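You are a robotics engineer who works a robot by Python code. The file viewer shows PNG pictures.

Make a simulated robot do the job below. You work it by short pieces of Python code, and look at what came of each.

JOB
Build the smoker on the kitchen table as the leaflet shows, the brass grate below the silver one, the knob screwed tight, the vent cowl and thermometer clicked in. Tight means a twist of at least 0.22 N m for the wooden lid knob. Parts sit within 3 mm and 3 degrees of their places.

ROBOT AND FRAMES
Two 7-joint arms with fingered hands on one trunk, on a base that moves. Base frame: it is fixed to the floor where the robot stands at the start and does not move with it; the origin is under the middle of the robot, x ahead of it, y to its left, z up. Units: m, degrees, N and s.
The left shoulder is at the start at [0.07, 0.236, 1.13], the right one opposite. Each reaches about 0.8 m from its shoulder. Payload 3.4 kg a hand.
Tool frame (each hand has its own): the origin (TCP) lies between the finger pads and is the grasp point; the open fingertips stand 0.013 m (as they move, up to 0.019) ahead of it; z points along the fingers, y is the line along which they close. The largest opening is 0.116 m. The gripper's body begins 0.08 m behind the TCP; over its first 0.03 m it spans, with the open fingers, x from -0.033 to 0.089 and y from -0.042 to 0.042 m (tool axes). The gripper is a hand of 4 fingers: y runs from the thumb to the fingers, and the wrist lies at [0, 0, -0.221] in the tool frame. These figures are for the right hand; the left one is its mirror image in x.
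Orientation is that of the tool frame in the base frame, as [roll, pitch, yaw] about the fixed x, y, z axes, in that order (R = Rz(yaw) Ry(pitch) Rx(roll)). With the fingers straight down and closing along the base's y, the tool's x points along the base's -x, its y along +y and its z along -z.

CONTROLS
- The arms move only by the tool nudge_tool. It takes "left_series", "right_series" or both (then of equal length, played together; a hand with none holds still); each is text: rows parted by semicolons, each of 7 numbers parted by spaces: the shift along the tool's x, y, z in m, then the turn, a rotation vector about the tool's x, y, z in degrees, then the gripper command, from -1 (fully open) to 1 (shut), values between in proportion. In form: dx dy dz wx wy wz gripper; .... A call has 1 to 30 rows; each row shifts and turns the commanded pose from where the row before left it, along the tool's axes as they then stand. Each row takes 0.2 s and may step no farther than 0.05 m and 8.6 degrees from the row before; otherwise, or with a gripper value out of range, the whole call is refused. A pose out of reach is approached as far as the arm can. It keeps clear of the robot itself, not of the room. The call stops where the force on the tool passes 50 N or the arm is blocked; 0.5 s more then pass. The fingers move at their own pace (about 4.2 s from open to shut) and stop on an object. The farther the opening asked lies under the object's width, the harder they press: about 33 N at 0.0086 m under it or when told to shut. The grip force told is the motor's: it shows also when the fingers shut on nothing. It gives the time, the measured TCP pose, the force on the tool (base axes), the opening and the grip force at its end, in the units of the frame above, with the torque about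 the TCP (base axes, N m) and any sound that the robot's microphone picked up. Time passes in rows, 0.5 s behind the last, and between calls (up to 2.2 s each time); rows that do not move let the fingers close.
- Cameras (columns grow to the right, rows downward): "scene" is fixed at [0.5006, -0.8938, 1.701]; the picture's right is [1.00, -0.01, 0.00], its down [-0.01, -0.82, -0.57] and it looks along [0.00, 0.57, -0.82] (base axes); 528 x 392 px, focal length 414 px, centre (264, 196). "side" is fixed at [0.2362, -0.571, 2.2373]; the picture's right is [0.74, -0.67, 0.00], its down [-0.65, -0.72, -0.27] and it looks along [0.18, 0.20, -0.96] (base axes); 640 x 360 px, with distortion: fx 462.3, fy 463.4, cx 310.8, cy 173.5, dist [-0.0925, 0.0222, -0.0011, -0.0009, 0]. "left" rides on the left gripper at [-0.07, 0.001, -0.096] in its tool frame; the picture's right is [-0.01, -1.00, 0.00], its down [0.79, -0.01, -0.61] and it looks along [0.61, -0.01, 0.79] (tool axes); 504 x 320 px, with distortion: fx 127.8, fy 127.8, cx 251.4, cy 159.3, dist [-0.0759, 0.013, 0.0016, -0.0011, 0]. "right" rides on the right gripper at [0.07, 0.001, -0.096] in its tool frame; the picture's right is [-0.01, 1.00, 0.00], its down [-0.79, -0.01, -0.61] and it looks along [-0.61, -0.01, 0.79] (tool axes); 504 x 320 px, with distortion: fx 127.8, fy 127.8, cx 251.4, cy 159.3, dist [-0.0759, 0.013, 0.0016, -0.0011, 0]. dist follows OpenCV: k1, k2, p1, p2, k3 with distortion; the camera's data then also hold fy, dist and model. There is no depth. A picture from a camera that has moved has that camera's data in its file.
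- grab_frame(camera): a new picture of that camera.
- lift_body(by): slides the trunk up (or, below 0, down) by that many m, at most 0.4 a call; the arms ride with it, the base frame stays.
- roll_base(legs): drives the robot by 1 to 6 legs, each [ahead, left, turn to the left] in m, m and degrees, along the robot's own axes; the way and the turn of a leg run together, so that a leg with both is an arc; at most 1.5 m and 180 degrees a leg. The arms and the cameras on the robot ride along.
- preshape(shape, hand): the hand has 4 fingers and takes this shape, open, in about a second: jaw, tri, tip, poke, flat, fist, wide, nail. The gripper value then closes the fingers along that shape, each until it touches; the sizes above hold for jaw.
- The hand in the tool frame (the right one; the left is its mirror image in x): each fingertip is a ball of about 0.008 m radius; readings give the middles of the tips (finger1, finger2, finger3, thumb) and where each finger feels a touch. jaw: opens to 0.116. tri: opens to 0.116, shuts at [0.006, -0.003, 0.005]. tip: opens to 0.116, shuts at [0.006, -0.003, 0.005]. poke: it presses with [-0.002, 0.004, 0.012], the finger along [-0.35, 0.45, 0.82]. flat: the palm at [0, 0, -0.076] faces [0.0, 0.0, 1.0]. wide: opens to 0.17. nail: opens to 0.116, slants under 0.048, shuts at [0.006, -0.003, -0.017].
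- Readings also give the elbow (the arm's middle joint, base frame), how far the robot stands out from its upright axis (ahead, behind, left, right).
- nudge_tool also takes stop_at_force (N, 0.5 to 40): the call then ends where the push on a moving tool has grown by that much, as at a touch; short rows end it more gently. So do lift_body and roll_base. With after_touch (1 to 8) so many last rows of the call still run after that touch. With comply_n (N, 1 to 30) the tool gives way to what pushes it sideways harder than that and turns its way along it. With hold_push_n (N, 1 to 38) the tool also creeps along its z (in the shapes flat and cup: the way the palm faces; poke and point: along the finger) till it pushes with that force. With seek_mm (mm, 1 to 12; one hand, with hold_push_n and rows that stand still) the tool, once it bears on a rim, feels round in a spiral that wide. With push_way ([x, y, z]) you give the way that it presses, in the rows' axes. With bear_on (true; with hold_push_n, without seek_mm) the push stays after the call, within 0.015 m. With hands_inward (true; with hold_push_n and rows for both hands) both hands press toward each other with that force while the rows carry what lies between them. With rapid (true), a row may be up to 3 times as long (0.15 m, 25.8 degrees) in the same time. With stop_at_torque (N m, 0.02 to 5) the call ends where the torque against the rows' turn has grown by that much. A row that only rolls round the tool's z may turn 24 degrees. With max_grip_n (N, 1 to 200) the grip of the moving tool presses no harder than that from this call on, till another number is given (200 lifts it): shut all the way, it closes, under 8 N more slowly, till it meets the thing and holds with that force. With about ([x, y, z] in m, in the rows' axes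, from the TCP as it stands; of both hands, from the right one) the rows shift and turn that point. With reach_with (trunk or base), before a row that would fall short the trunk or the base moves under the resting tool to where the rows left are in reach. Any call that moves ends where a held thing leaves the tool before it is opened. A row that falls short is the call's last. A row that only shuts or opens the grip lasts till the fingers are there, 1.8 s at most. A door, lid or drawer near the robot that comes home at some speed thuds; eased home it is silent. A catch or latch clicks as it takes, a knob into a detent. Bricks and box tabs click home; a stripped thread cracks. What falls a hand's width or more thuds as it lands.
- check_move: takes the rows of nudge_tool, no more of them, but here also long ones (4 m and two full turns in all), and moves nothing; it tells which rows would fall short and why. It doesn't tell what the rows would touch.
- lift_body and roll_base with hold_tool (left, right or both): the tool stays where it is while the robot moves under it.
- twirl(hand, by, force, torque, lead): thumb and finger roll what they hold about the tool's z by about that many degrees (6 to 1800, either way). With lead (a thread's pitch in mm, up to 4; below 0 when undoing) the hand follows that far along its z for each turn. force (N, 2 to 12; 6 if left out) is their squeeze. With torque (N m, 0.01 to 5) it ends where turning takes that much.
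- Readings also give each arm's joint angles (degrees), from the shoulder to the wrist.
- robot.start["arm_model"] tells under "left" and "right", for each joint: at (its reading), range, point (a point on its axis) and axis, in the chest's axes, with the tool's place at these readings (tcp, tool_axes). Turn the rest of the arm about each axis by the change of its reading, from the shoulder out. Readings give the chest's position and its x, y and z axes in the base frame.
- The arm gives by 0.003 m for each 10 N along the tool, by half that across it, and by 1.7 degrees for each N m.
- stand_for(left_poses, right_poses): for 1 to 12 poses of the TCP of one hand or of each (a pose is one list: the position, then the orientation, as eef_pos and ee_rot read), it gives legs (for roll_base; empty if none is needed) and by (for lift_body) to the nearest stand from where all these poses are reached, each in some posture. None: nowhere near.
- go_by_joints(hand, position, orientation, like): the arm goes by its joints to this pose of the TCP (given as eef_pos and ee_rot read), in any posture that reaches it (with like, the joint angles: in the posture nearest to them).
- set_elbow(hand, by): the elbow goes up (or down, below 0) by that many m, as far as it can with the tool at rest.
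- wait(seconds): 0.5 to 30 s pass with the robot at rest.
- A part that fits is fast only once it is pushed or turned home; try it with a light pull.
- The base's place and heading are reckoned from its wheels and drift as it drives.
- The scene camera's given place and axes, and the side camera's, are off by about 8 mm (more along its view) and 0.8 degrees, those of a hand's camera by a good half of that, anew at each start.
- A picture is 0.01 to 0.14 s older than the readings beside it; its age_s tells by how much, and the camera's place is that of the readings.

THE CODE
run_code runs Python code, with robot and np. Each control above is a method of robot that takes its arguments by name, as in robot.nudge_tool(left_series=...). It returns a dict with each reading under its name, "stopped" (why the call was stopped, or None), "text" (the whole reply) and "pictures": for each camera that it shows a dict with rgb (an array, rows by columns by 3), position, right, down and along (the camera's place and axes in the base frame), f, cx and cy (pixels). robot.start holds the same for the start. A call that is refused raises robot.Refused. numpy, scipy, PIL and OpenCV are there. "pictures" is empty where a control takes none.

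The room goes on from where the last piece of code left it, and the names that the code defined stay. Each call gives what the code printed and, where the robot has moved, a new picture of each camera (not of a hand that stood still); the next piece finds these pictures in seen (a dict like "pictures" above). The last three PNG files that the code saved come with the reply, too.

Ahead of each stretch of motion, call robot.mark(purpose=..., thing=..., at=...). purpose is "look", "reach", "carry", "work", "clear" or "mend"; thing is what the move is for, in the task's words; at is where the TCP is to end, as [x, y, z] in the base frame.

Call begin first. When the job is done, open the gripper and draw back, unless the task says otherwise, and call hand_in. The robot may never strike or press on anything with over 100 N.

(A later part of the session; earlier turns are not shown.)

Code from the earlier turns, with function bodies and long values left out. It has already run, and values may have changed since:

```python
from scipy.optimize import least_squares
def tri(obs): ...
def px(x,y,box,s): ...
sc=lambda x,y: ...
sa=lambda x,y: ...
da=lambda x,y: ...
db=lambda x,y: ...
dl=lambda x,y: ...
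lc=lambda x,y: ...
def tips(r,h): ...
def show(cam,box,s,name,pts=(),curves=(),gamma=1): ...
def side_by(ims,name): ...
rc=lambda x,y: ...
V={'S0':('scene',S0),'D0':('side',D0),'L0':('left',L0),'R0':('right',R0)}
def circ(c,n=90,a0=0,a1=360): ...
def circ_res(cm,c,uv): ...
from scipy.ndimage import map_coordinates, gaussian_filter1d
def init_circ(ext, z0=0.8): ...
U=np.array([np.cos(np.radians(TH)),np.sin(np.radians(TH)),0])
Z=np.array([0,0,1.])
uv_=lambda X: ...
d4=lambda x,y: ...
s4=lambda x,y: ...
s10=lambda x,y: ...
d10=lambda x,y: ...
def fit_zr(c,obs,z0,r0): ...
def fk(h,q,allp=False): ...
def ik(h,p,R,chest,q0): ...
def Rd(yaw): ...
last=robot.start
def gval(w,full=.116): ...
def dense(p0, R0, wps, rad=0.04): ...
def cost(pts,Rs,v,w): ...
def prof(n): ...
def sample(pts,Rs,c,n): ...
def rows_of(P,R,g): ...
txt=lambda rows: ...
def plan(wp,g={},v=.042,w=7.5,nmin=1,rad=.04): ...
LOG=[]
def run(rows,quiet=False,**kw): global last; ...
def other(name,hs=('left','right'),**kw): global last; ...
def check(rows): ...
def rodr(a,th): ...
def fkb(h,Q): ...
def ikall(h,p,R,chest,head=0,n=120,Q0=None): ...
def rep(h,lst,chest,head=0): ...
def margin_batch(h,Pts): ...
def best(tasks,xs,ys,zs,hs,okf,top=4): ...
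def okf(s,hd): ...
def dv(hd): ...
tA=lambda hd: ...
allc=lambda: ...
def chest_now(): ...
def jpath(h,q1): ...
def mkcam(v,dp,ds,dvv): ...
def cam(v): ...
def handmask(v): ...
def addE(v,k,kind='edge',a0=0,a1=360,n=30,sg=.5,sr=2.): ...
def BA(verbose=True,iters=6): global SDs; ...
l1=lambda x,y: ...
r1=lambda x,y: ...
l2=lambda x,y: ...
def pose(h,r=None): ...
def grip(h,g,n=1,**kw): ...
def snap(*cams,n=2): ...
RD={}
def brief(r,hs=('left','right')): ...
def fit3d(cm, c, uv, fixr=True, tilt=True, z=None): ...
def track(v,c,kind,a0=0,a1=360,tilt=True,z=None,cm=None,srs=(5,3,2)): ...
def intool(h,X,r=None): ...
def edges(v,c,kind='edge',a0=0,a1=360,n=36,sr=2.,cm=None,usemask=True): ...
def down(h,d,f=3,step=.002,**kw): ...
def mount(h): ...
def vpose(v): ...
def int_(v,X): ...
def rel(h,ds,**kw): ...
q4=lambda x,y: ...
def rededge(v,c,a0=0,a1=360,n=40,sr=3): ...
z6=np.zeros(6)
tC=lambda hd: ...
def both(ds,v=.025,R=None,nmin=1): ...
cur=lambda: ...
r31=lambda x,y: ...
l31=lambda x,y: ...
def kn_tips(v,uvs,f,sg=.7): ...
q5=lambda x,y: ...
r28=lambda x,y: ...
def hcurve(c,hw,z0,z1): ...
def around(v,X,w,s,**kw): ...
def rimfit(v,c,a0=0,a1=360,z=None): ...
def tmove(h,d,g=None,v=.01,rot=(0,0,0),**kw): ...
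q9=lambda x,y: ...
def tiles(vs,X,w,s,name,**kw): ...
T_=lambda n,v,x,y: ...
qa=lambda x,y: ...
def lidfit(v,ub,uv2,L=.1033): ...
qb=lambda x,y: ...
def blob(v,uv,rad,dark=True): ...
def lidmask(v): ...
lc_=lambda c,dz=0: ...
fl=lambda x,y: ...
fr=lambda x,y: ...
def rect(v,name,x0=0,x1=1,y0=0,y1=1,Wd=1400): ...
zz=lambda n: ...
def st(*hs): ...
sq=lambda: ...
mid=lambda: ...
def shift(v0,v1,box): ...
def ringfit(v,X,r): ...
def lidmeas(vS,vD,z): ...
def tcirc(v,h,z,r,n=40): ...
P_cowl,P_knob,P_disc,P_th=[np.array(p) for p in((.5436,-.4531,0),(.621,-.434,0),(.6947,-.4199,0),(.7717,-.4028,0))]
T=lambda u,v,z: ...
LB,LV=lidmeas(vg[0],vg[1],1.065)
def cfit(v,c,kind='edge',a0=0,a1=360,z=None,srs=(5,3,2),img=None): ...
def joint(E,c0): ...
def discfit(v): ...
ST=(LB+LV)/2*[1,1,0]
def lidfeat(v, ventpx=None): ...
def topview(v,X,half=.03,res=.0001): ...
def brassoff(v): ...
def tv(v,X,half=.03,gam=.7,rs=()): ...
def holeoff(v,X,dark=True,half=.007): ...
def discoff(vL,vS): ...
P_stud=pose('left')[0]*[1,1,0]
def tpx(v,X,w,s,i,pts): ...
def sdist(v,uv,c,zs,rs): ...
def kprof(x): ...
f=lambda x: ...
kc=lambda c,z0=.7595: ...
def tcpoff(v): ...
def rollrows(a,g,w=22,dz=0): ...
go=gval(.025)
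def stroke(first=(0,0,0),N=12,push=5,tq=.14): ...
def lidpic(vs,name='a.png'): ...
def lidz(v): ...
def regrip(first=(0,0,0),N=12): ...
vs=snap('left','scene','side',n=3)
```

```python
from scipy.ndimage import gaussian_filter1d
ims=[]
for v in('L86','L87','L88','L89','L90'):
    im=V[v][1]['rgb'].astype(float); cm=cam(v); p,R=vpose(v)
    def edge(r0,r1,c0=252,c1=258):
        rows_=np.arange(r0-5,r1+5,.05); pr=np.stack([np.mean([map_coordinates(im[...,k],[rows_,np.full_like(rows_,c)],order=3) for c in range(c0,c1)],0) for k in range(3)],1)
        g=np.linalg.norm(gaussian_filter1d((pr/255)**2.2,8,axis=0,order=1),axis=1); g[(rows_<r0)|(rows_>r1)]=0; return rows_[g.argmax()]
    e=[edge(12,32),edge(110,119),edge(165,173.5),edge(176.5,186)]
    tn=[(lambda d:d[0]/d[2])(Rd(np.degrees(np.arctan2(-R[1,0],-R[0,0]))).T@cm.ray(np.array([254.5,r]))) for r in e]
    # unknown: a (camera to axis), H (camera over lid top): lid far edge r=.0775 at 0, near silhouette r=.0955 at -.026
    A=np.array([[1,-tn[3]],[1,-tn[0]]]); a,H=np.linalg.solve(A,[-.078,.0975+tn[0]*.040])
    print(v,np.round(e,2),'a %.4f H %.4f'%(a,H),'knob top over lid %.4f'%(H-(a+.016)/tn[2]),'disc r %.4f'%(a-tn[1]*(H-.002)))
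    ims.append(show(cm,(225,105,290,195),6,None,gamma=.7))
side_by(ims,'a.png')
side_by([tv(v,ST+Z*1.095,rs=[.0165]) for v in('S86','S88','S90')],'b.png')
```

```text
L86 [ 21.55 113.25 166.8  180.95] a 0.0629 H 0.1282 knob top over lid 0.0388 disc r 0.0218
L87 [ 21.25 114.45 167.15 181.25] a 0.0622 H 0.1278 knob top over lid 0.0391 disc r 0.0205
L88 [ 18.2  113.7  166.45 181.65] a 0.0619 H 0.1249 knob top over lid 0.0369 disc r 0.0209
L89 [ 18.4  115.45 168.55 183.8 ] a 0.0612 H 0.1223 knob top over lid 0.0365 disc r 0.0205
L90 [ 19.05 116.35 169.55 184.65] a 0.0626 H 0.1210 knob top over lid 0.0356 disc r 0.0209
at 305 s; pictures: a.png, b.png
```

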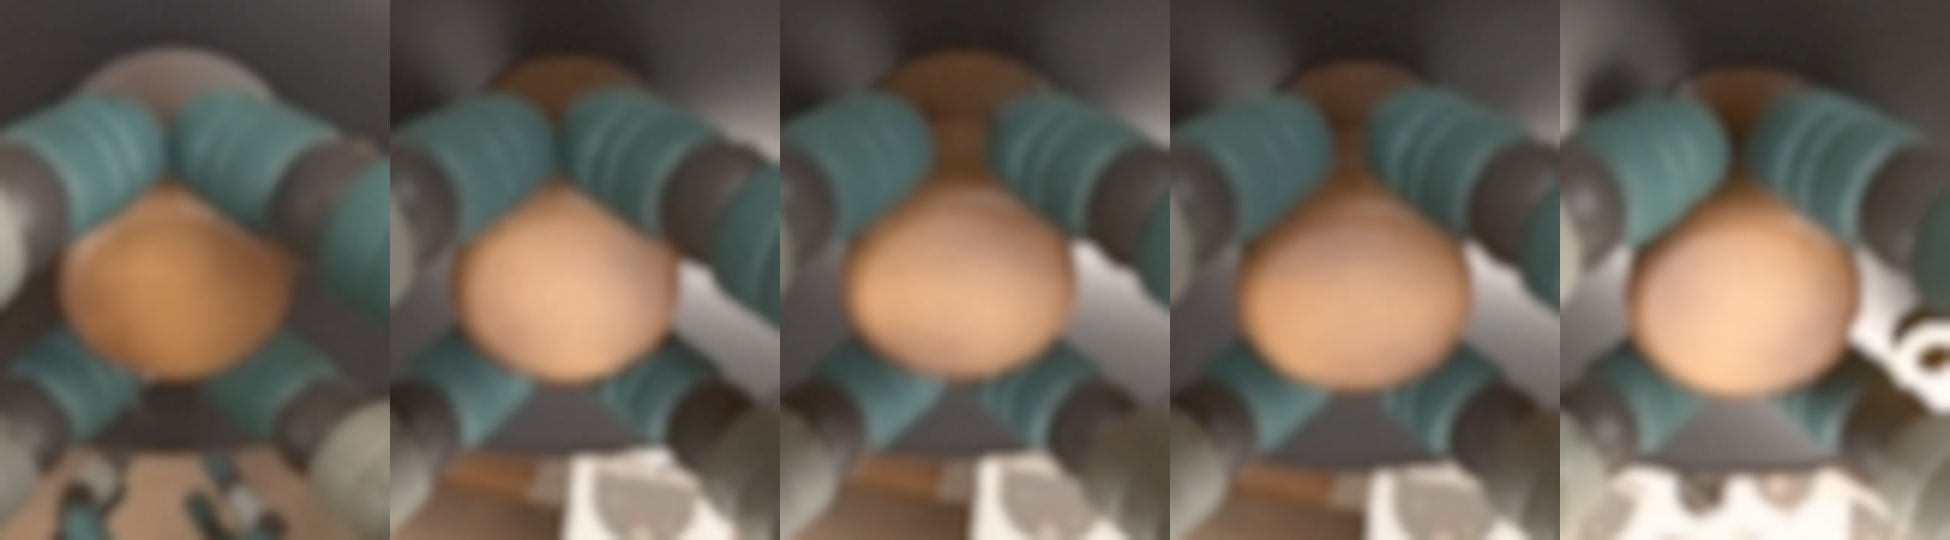

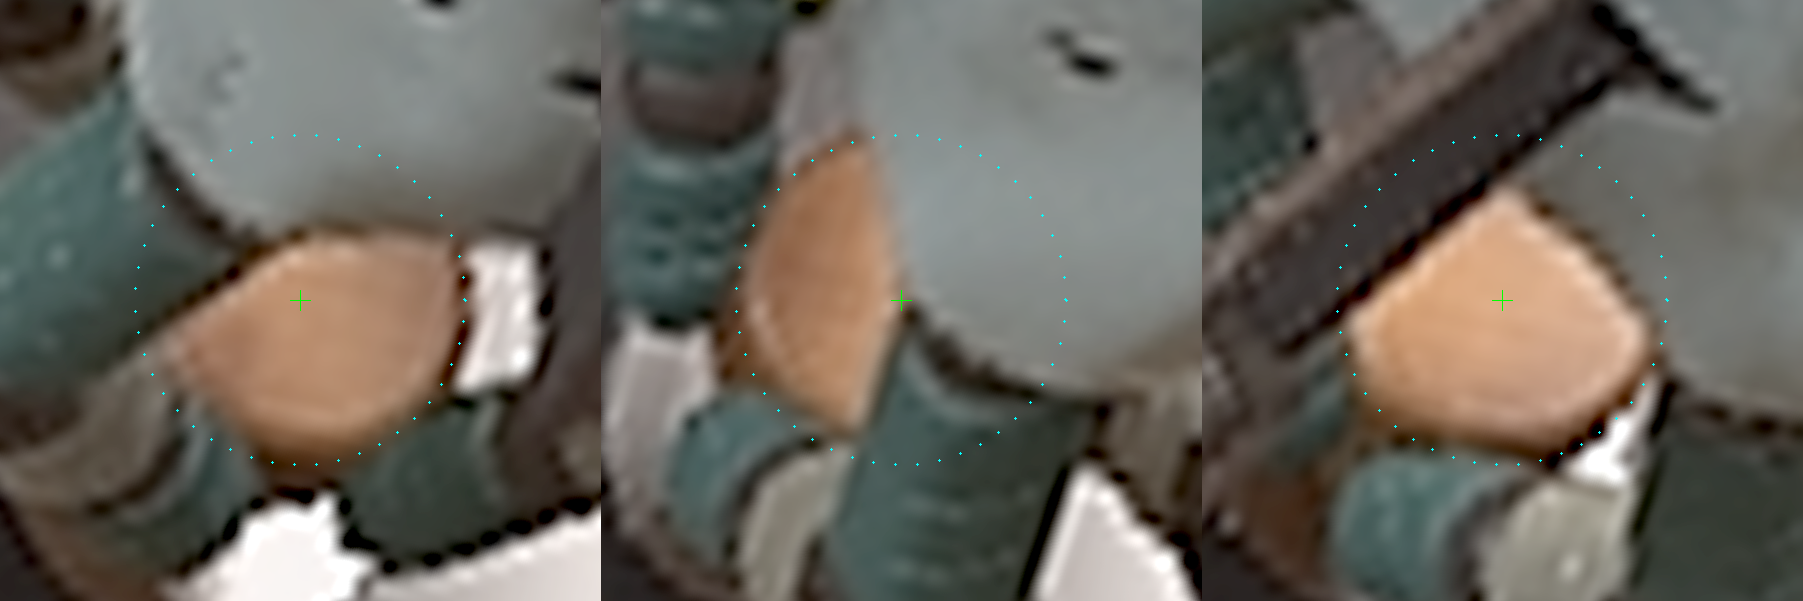

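```python
def knobz(v):
    im=V[v][1]['rgb'].astype(float); cm=cam(v); p,R=vpose(v)
    def edge(r0,r1,c0=252,c1=258):
        rows_=np.arange(r0-5,r1+5,.05); pr=np.stack([np.mean([map_coordinates(im[...,k],[rows_,np.full_like(rows_,c)],order=3) for c in range(c0,c1)],0) for k in range(3)],1)
        g=np.linalg.norm(gaussian_filter1d((pr/255)**2.2,8,axis=0,order=1),axis=1); g[(rows_<r0)|(rows_>r1)]=0; return rows_[g.argmax()]
    e=[edge(12,32),edge(110,119),edge(163,173.5),edge(176.5,188)]
    tn=[(lambda d:d[0]/d[2])(Rd(np.degrees(np.arctan2(-R[1,0],-R[0,0]))).T@cm.ray(np.array([254.5,r]))) for r in e]
    a,H=np.linalg.solve(np.array([[1,-tn[3]],[1,-tn[0]]]),[-.078,.0975+tn[0]*.040]); print(v,np.round(e,2),'a %.4f H %.4f'%(a,H),'knob top over lid %.4f'%(H-(a+.016)/tn[2]))
if regrip(pose('left')[1].T@(U*.0004+Z*.005),16):
    run({'left':rollrows(last['left_joint angles'][6]+158,1,13)},quiet=True,hold_push_n=6,stop_at_torque=.15); st('left')
    other('wait',hs=(),seconds=.5); st('left')
vs=snap('left','scene','side',n=3); knobz(vs[0]); lidpic(vs)
```

```text
t 310.7 None []
  left uv [ 0.4688 -0.7409  1.092 ] [179.9, -0.2, -14.3] F(uvz) [-0.7 -0.3 -0.8] T [0.0, -0.01, 0.06] w 0.0117 11.5 [98.0, 5.3, -91.8, 91.4, -82.4, 88.4, 161.6] ['left_touch: [[-0.0141, 0.0097, 0.0053], [0.014, 0.0066, 0.0044], [0.0138, -0.0074, 0.0036], [-0.0147, -0.0091, 0.0038]]']
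[[-0.0189, 0.0115, 0.0046], [0.0192, 0.0091, 0.0033], [0.0187, -0.0094, 0.0031], [-0.0192, -0.0109, 0.0035]]
t 316.6 stopped in row 27 (left hand): the torque grew by the amount asked; the commanded pose is now the measured one ['stopped in row 27 (left hand): the torque grew by the amount asked; the commanded pose is now the measured one']
  left uv [ 0.4706 -0.7407  1.0904] [179.8, 0.1, 34.4] F(uvz) [-0.5  1.   0. ] T [-0.02, 0.1, -0.1] w 0.0088 16.6 [92.2, 5.2, -86.4, 91.2, -87.9, 93.4, -149.3] ['left_touch: [[-0.0146, 0.008, 0.0032], [0.014, 0.0041, 0.0031], [0.0142, -0.006, 0.003], [-0.0169, -0.006, 0.0028]]']
t 317.2 stopped: None {}
t 317.2 None []
  left uv [ 0.4709 -0.7409  1.0904] [179.8, 0.1, 34.6] F(uvz) [-0.4 -0.3  1. ] T [-0.05, 0.09, -0.03] w 0.0088 13.4 [92.2, 5.2, -86.4, 91.2, -88.0, 93.4, -149.1] ['left_touch: [[-0.0152, 0.0083, 0.0045], [0.0142, 0.0041, 0.0029], [0.0144, -0.0067, 0.0034], [-0.017, -0.0054, 0.0034]]']
['L91', 'S91', 'D91']
L91 [ 17.85 114.6  167.35 183.8 ] a 0.0605 H 0.1222 knob top over lid 0.0351
at 317 s; pictures: scene, left, side, a.png
```

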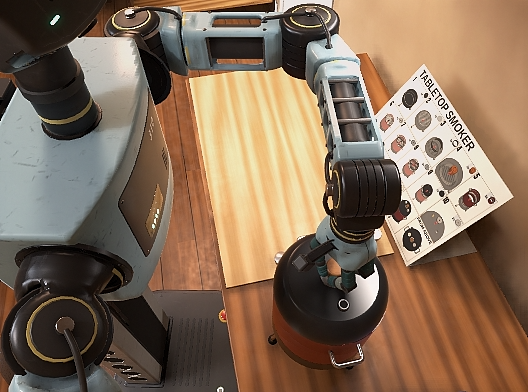

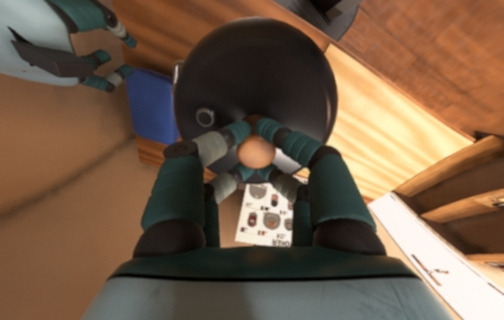

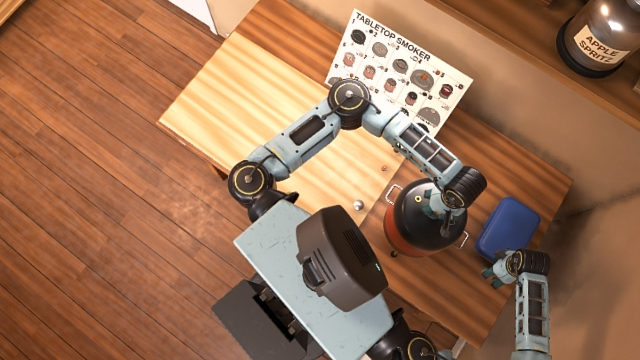

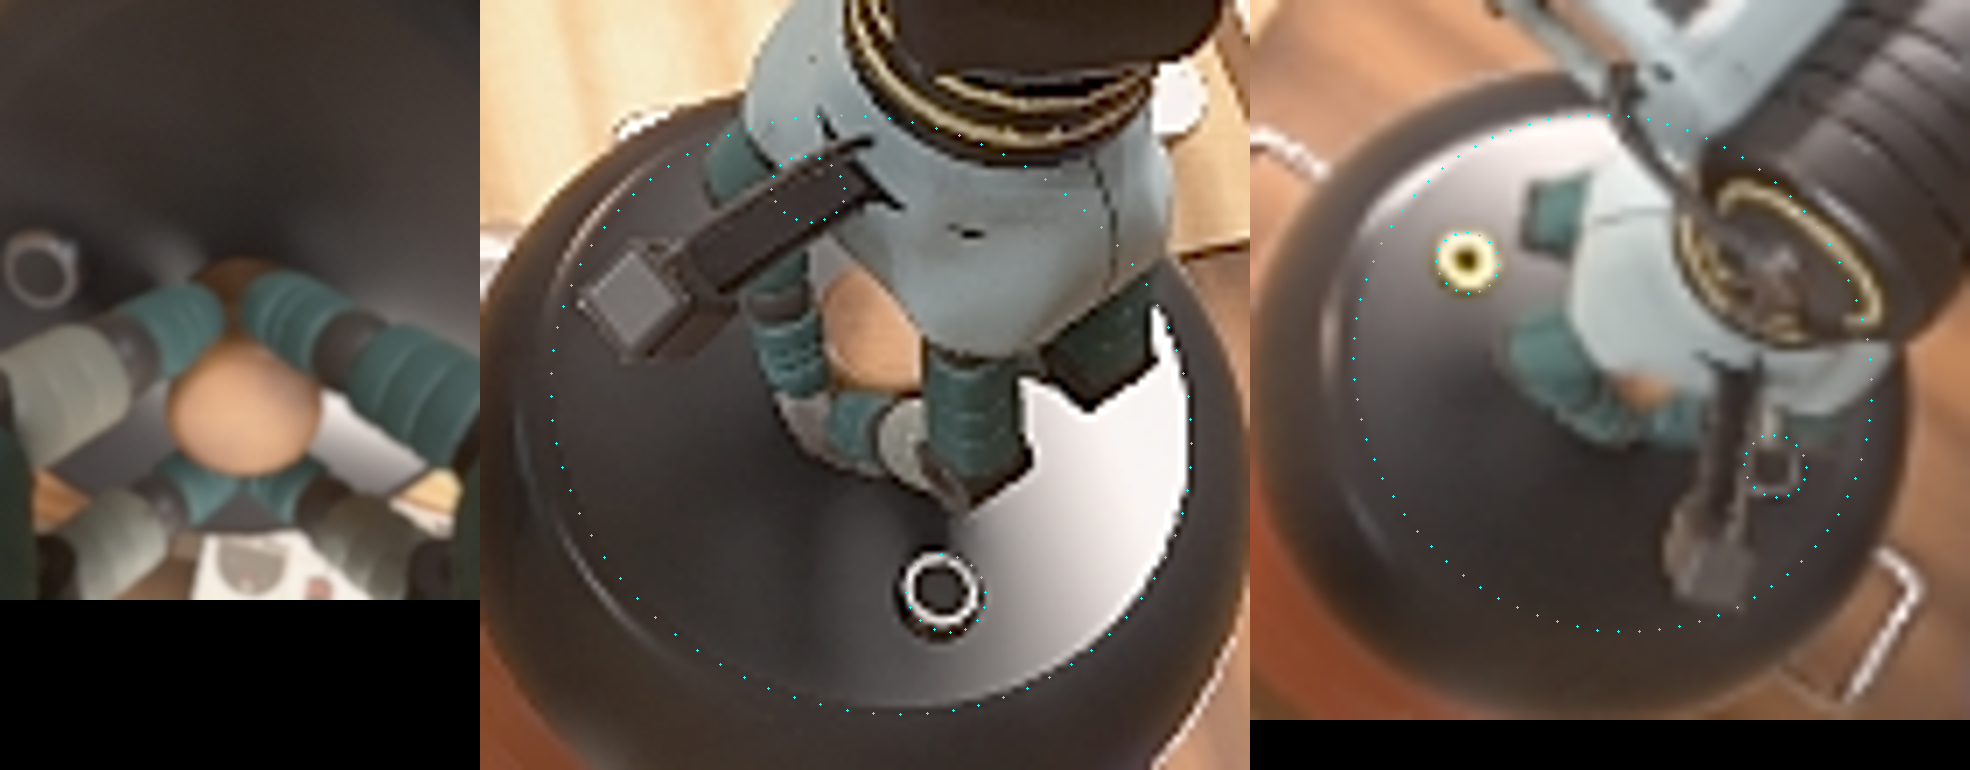

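```python
def lidyaw(vs):
    B=ringfit(vs[1],LV,.0079); A=ringfit(vs[2],LB,.0065); A0=ringfit('D80',LB,.0065); B0=ringfit('S80',LV,.0079)
    print('brass',uv_(A-A0)[:2],'vent',uv_(B-B0)[:2],'dyaw %.2f'%np.degrees((uv_(B-B0)[0]-uv_(A-A0)[0])/.104))
lidyaw(vs); lidyaw(['L90','S90','D90'])
rr=lambda a:np.r_[0,0,0,0,0,a,1]
run({'left':[rr(0)]*4+[rr(1)]*4+[rr(0)]*3},quiet=True,hold_push_n=12,stop_at_torque=.45,max_grip_n=20); st('left')
for i in range(3):
    if last['stopped'] or last['left_ft_torque'][2]>.27 or last['left_joint angles'][6]<-162: break
    run({'left':[rr(1)]*3+[rr(0)]*3},quiet=True,hold_push_n=12); st('left')
vs=snap('left','scene','side',n=3); knobz(vs[0]); lidyaw(vs); lidpic(vs)
```

```text
brass [0.0008 0.0006] vent [-0.0006  0.001 ] dyaw -0.75
brass [0.0005 0.0011] vent [0.0002 0.001 ] dyaw -0.13
t 320.3 None []
  left uv [ 0.469  -0.7401  1.0895] [179.3, 0.2, 31.2] F(uvz) [ 0.4  0.  13.4] T [-0.04, 0.03, 0.28] w 0.0088 20.0 [91.9, 5.3, -86.4, 91.1, -88.2, 93.1, -153.0] ['left_touch: [[-0.0149, 0.0082, 0.0033], [0.0149, 0.0032, 0.002], [0.0147, -0.0054, 0.0031], [-0.0167, -0.0046, 0.0017]]']
['L92', 'S92', 'D92']
L92 [ 17.85 114.9  167.9  184.4 ] a 0.0602 H 0.1215 knob top over lid 0.0350
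brass [0.0008 0.0006] vent [-0.0006  0.001 ] dyaw -0.75
at 320 s; pictures: scene, left, side, a.png
```

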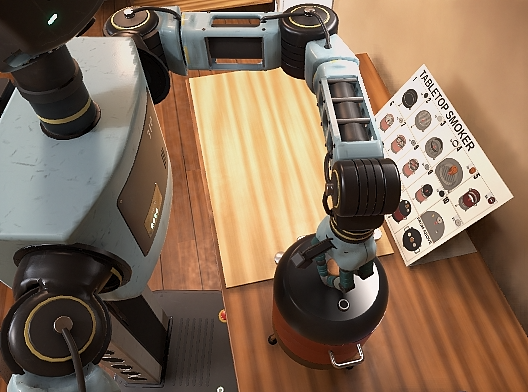

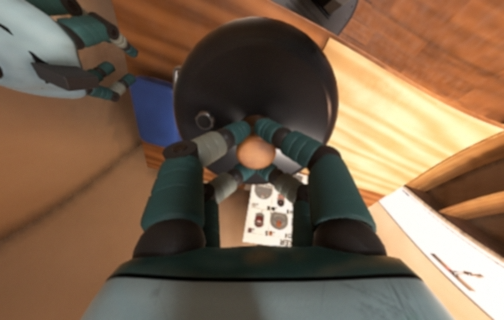

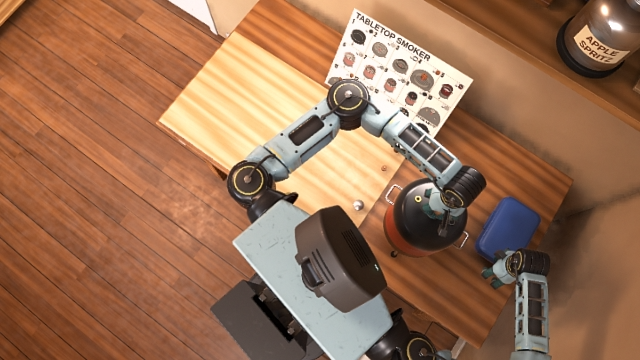

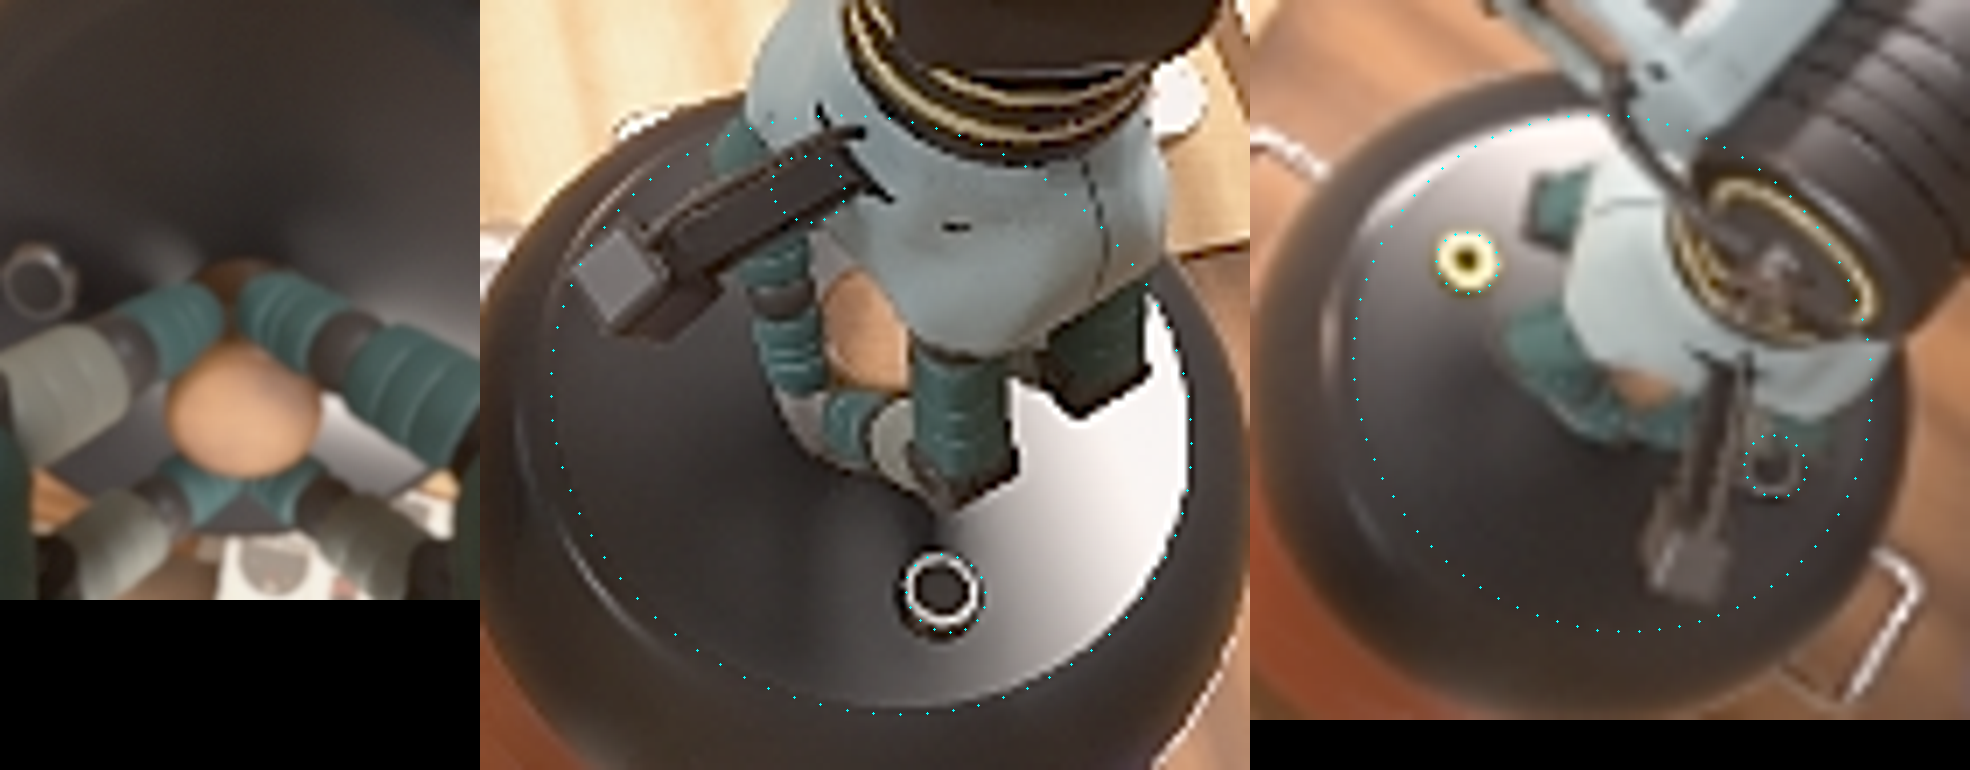

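```python
def meanT(n=3):
    t=[last['left_ft_torque'][2]]
    for i in range(n):
        r=robot.wait(seconds=.5); t.append(r['left_ft_torque'][2])
    print('Tz',t,np.mean(t).round(3),r['left_ft_force']); return np.mean(t)
print('bias',np.mean([r['left_ft_torque'][2] for r in LOG if 228<r['clock']<266.5]).round(3))
t=meanT()
for i in range(3):
    if t>.325 or last['stopped'] or last['left_joint angles'][6]<-163: break
    run({'left':[rr(.7)]*3+[rr(0)]*2},quiet=True,hold_push_n=13); st('left'); t=meanT(2)
vs=snap('left','scene','side',n=3); knobz(vs[0]); lidyaw(vs); lidpic(vs)
```

```text
bias -0.006
Tz [0.28, 0.24, 0.26, 0.25] 0.258 [-0.4, 0.3, 11.1]
t 323.1 None []
  left uv [ 0.4691 -0.7401  1.0895] [179.6, 0.2, 28.9] F(uvz) [ 0.6 -0.5 12.3] T [-0.03, 0.02, 0.25] w 0.0087 20.0 [91.9, 5.3, -86.4, 91.1, -88.1, 93.2, -155.1] ['left_touch: [[-0.0141, 0.0085, 0.0041], [0.0155, 0.0029, 0.0021], [0.0158, -0.0046, 0.0029], [-0.0167, -0.0042, 0.0021]]']
Tz [0.25, 0.28, 0.26] 0.263 [-0.5, -0.2, 12.0]
t 325.4 None []
  left uv [ 0.4691 -0.7401  1.0894] [179.5, -0.1, 27.0] F(uvz) [ 0.8 -1.2 12.1] T [-0.1, 0.06, 0.33] w 0.0087 19.9 [92.0, 5.4, -86.4, 91.3, -88.3, 93.1, -157.1] ['left_touch: [[-0.0151, 0.0091, 0.0046], [0.0146, 0.0029, 0.0018], [0.0153, -0.0055, 0.0032], [-0.0162, -0.005, 0.0029]]']
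Tz [0.33, 0.35, 0.29] 0.323 [0.7, -1.6, 13.4]
t 327.6 None []
  left uv [ 0.4691 -0.7401  1.0894] [179.5, 0.0, 24.9] F(uvz) [ 0.3 -1.  13.7] T [-0.07, 0.07, 0.32] w 0.0086 19.9 [91.9, 5.4, -86.4, 91.3, -88.2, 93.1, -159.1] ['left_touch: [[-0.0152, 0.0082, 0.0042], [0.0157, 0.0023, 0.0017], [0.0149, -0.0053, 0.004], [-0.0169, -0.005, 0.0014]]']
Tz [0.32, 0.32, 0.32] 0.32 [-0.1, -1.3, 13.5]
['L93', 'S93', 'D93']
L93 [ 15.9  114.55 167.65 184.35] a 0.0596 H 0.1204 knob top over lid 0.0348
brass [0.0006 0.0009] vent [-0.0006  0.0012] dyaw -0.65
at 329 s; pictures: scene, left, side, a.png
```

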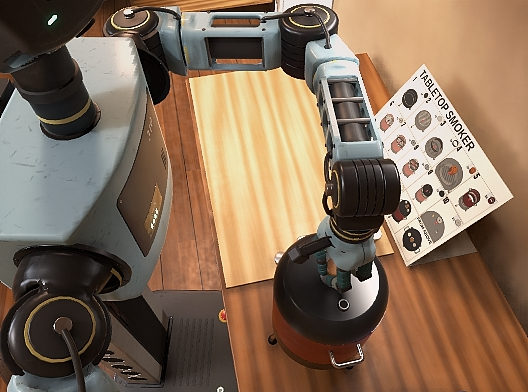

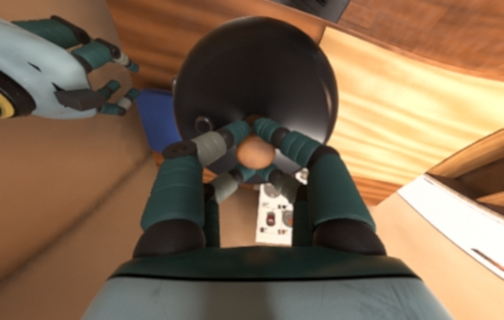

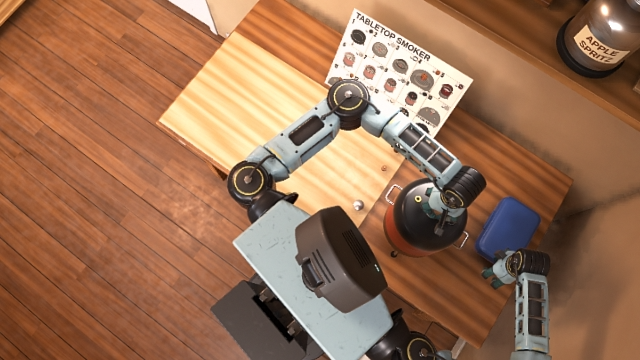

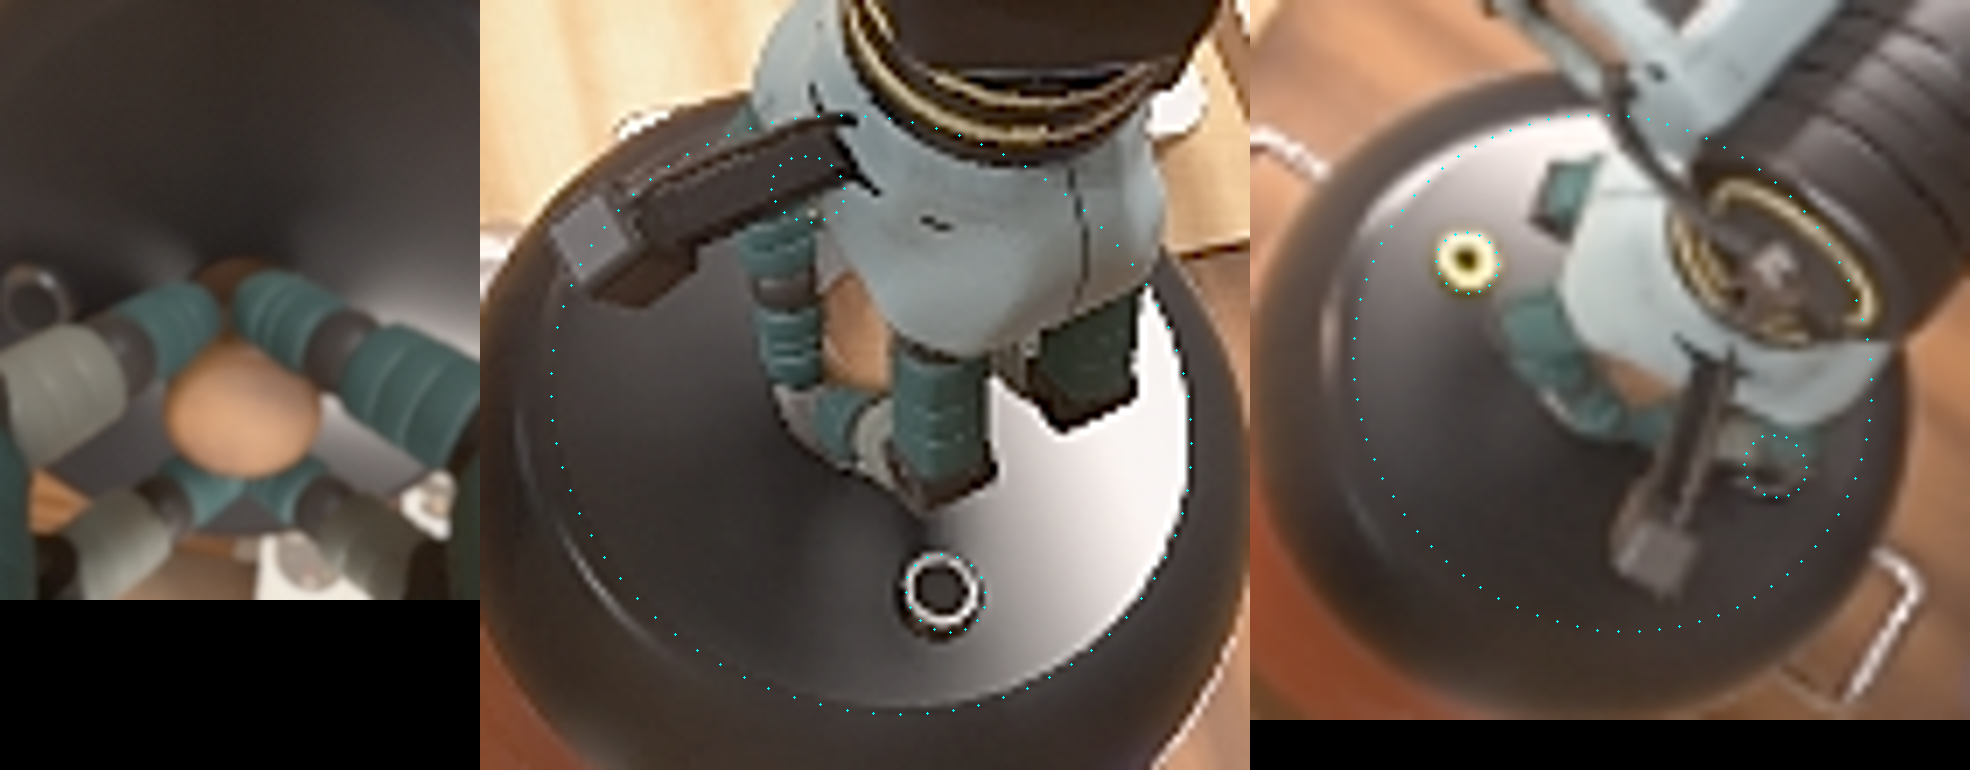

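```python
cc=lambda c,P,z0=.7595:[circ(np.r_[c[:2],z0+z,r],24) for z,r in zip(*P)]
side_by([around(v,P_cowl+Z*.772,w,sc,gamma=.7) for v,w,sc in(('L82',30,10),('L83',30,10),('L73',20,15))],'a.png')
side_by([around(v,P_cowl+Z*.772,w,sc,gamma=.7) for v,w,sc in(('S0',12,25),('D70',10,30),('L76',20,15))],'b.png')
side_by([around(v,P_th+Z*.79,w,sc,gamma=.8) for v,w,sc in(('L82',60,8),('L83',60,8))],'c.png')
```

```text
at 329 s; pictures: a.png, b.png, c.png
```

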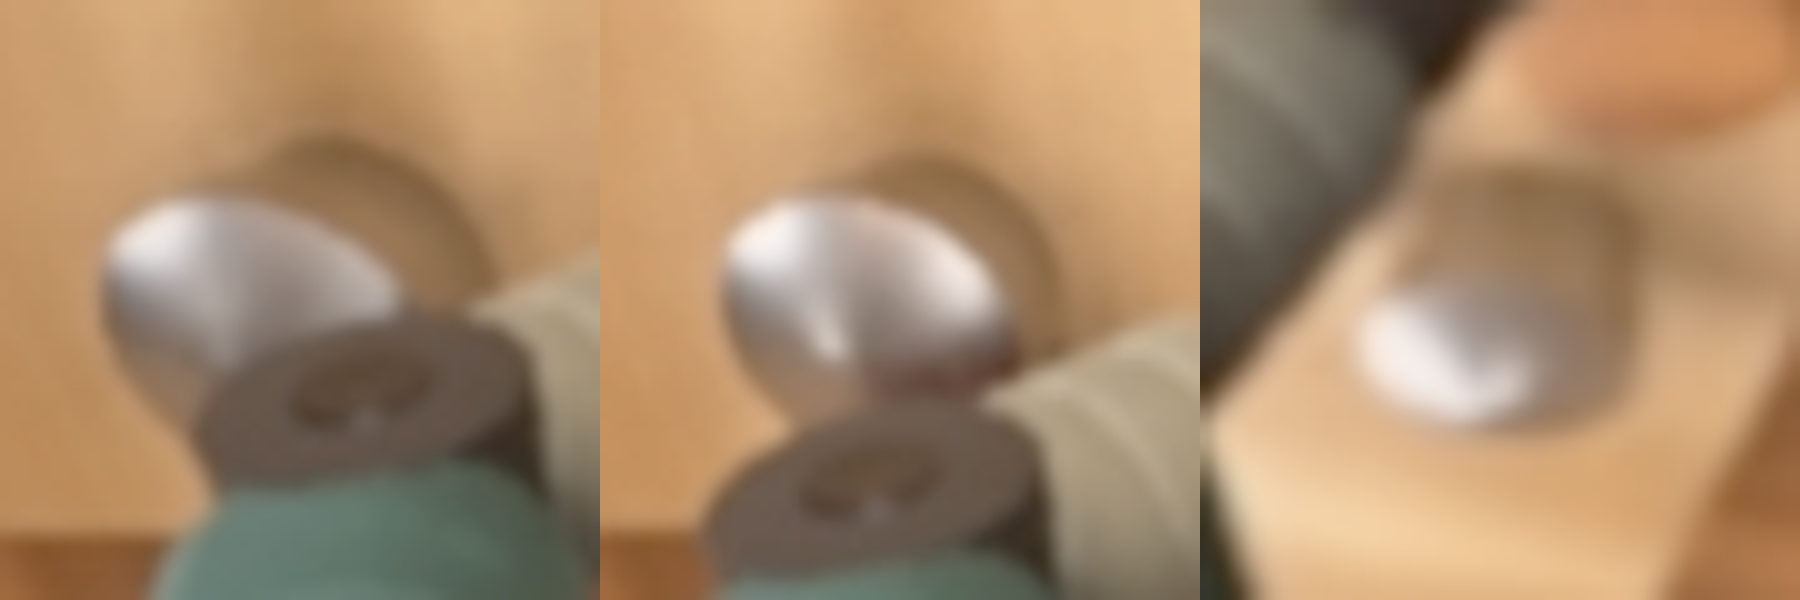

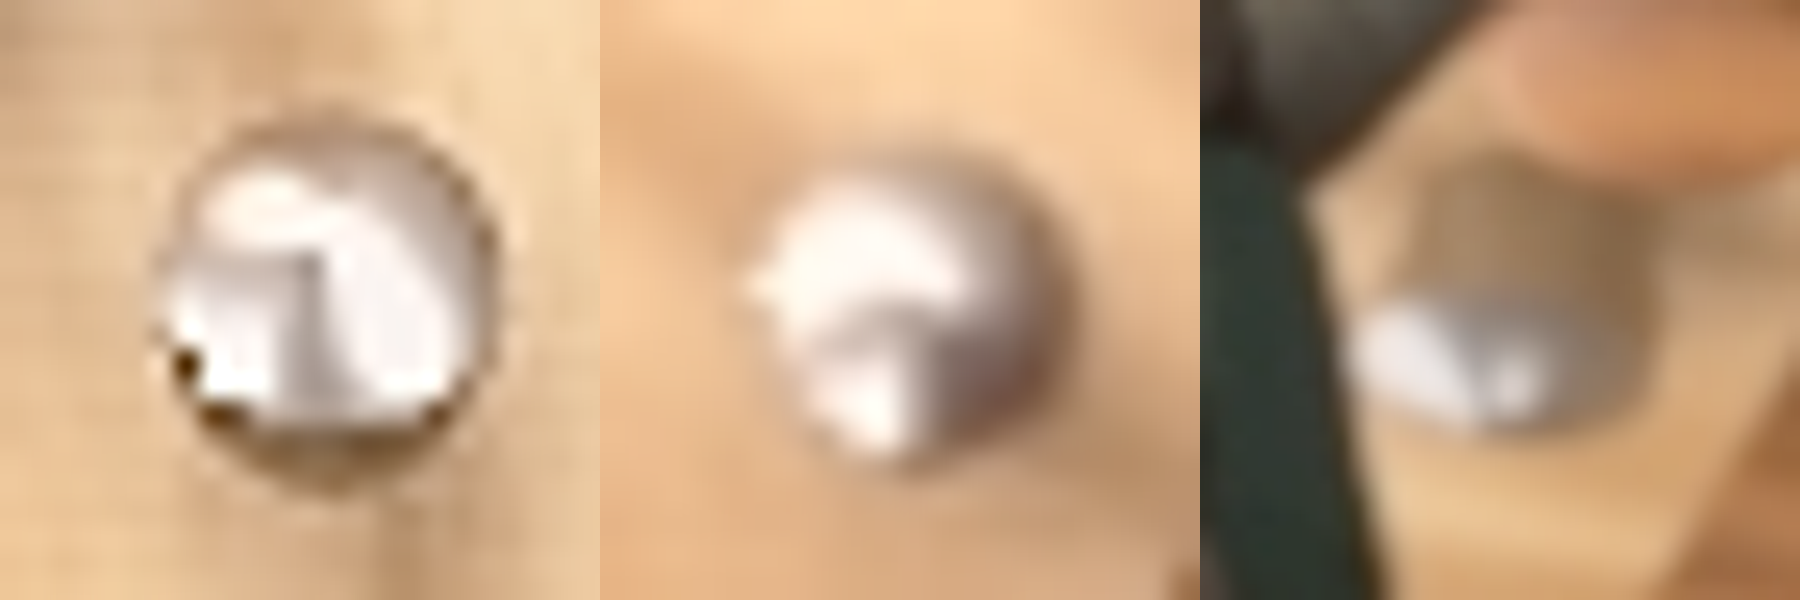

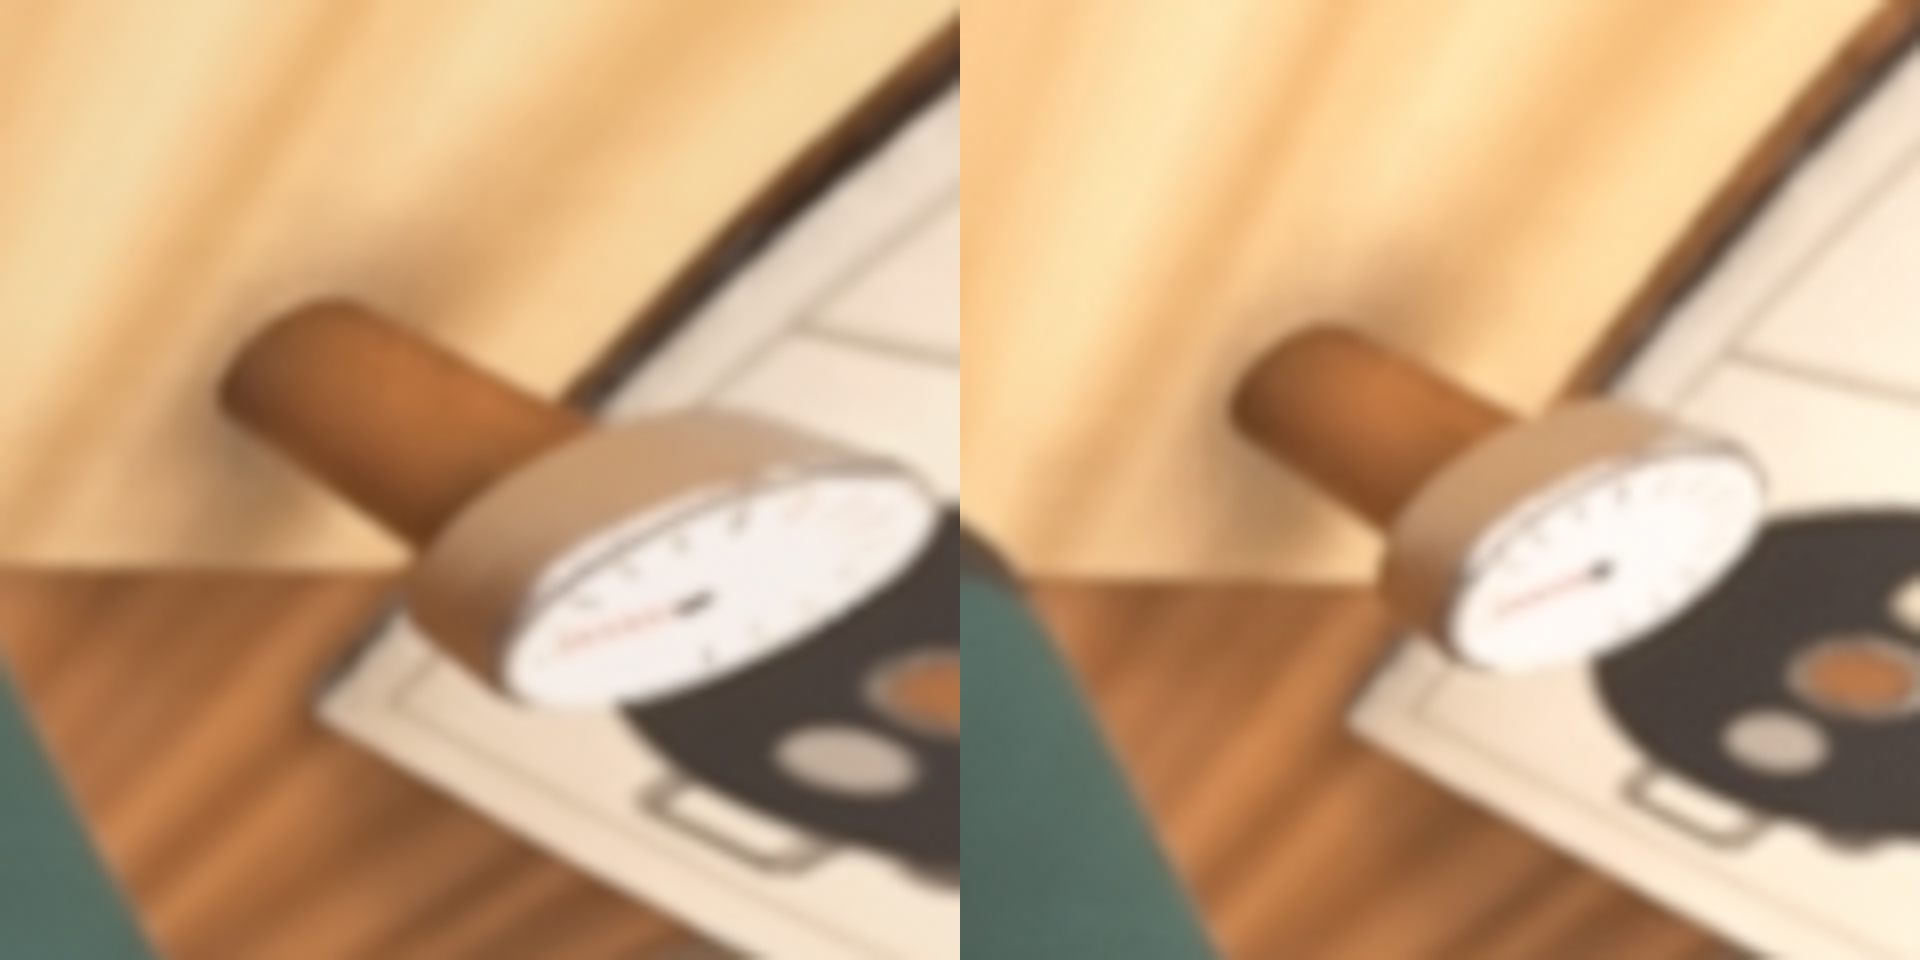

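```python
Xc=P_cowl+Z*.772
TOP={'L82':tpx('L82',Xc,30,10,0,[(103,290),(115,240),(160,203),(230,193),(300,212),(365,255),(405,300),(125,360),(170,420)]),
'L83':tpx('L83',Xc,30,10,1,[(720,285),(735,230),(780,198),(850,190),(920,212),(980,260),(1020,335),(745,365),(785,415)]),
'L73':tpx('L73',Xc,20,15,2,[(1355,340),(1385,295),(1460,277),(1560,295),(1635,345),(1615,405),(1520,435),(1420,417)]),
'S0':tpx('S0',Xc,12,25,0,[(160,290),(185,195),(250,130),(335,112),(430,150),(495,240),(490,340),(445,410),(330,437),(225,420),(180,365)])}
BOT={'L82':tpx('L82',Xc,30,10,0,[(280,148),(330,135),(390,152),(445,195),(485,255),(496,285)]),'L83':tpx('L83',Xc,30,10,1,[(880,158),(930,152),(985,175),(1035,225),(1060,285),(1060,330)]),
'L73':tpx('L73',Xc,20,15,2,[(1440,168),(1520,160),(1605,172),(1645,215)]),'S0':tpx('S0',Xc,12,25,0,[(245,460),(330,497),(415,460)])}
def twofit(TOP,BOT,x0,zb=None):
    ks=list(TOP)
    def f(x):
        o=[]
        for i,v in enumerate(ks):
            c=x[:2]+x[6+2*i:8+2*i]
            o+=list(np.linalg.norm(cam(v).onz(TOP[v],x[2])[:,:2]-c,axis=1)-x[3])
            if v in BOT: o+=list(np.linalg.norm(cam(v).onz(BOT[v],x[4])[:,:2]-c,axis=1)-x[5])
        return np.r_[np.array(o)*1000,x[6:]*500,(x[4]-zb)*1e4 if zb else (x[5]-x[3])*1e4]
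    s=least_squares(f,np.r_[x0,np.zeros(2*len(ks))],x_scale=.01); print(s.x,np.std(s.fun)); return s.x[:6]
CW=twofit(TOP,BOT,[*P_cowl[:2],.778,.016,.7595,.014],.7595)
Xt=P_th+Z*.79
TT={'L82':tpx('L82',Xt,60,8,0,[(497,680),(530,610),(620,535),(740,478),(860,458),(925,475),(938,520),(890,575),(780,650),(660,700),(560,713)]),'L83':tpx('L83',Xt,60,8,1,[(1443,635),(1470,570),(1540,495),(1630,452),(1710,442),(1765,480),(1755,540),(1690,610),(1600,662),(1510,676)]),
'L73':np.array([px(x-1200,y,(200,0),5) for x,y in[(1508,190),(1530,85),(1600,10),(1760,40),(1789,150),(1760,255),(1690,330),(1620,345),(1545,300)]])}
TB={'L82':tpx('L82',Xt,60,8,0,[(408,580),(440,520),(520,455),(610,418),(700,408)]),'L83':tpx('L83',Xt,60,8,1,[(1380,570),(1405,510),(1470,445),(1550,407),(1610,400)])}
TM=twofit(TT,TB,[*P_th[:2],.811,.017,.80,.017])
side_by([around(v,Xc,w,sc,gamma=.7,curves=[circ(CW[:4],24),circ(np.r_[CW[:2],CW[4:]],24)],pts=[np.r_[CW[:2],CW[2]+.004]]) for v,w,sc in(('L82',30,10),('L83',30,10),('L73',20,15))],'a.png')
rect('R58','b.png',.27,.42,.67,.95,900); rect('R58','c.png',.44,.62,.78,.99,1400)
```

```text
[ 0.5439 -0.4538  0.7796  0.017   0.7595  0.0143  0.     -0.0008 -0.0008  0.0003  0.0009  0.0008 -0.0001 -0.0002] 0.6110490789368989
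[ 0.7705 -0.4018  0.8129  0.0177  0.8012  0.0177 -0.0007 -0.0005 -0.0006  0.0004  0.0013  0.0001] 0.7647260223180886
at 329 s; pictures: a.png, b.png, c.png
```

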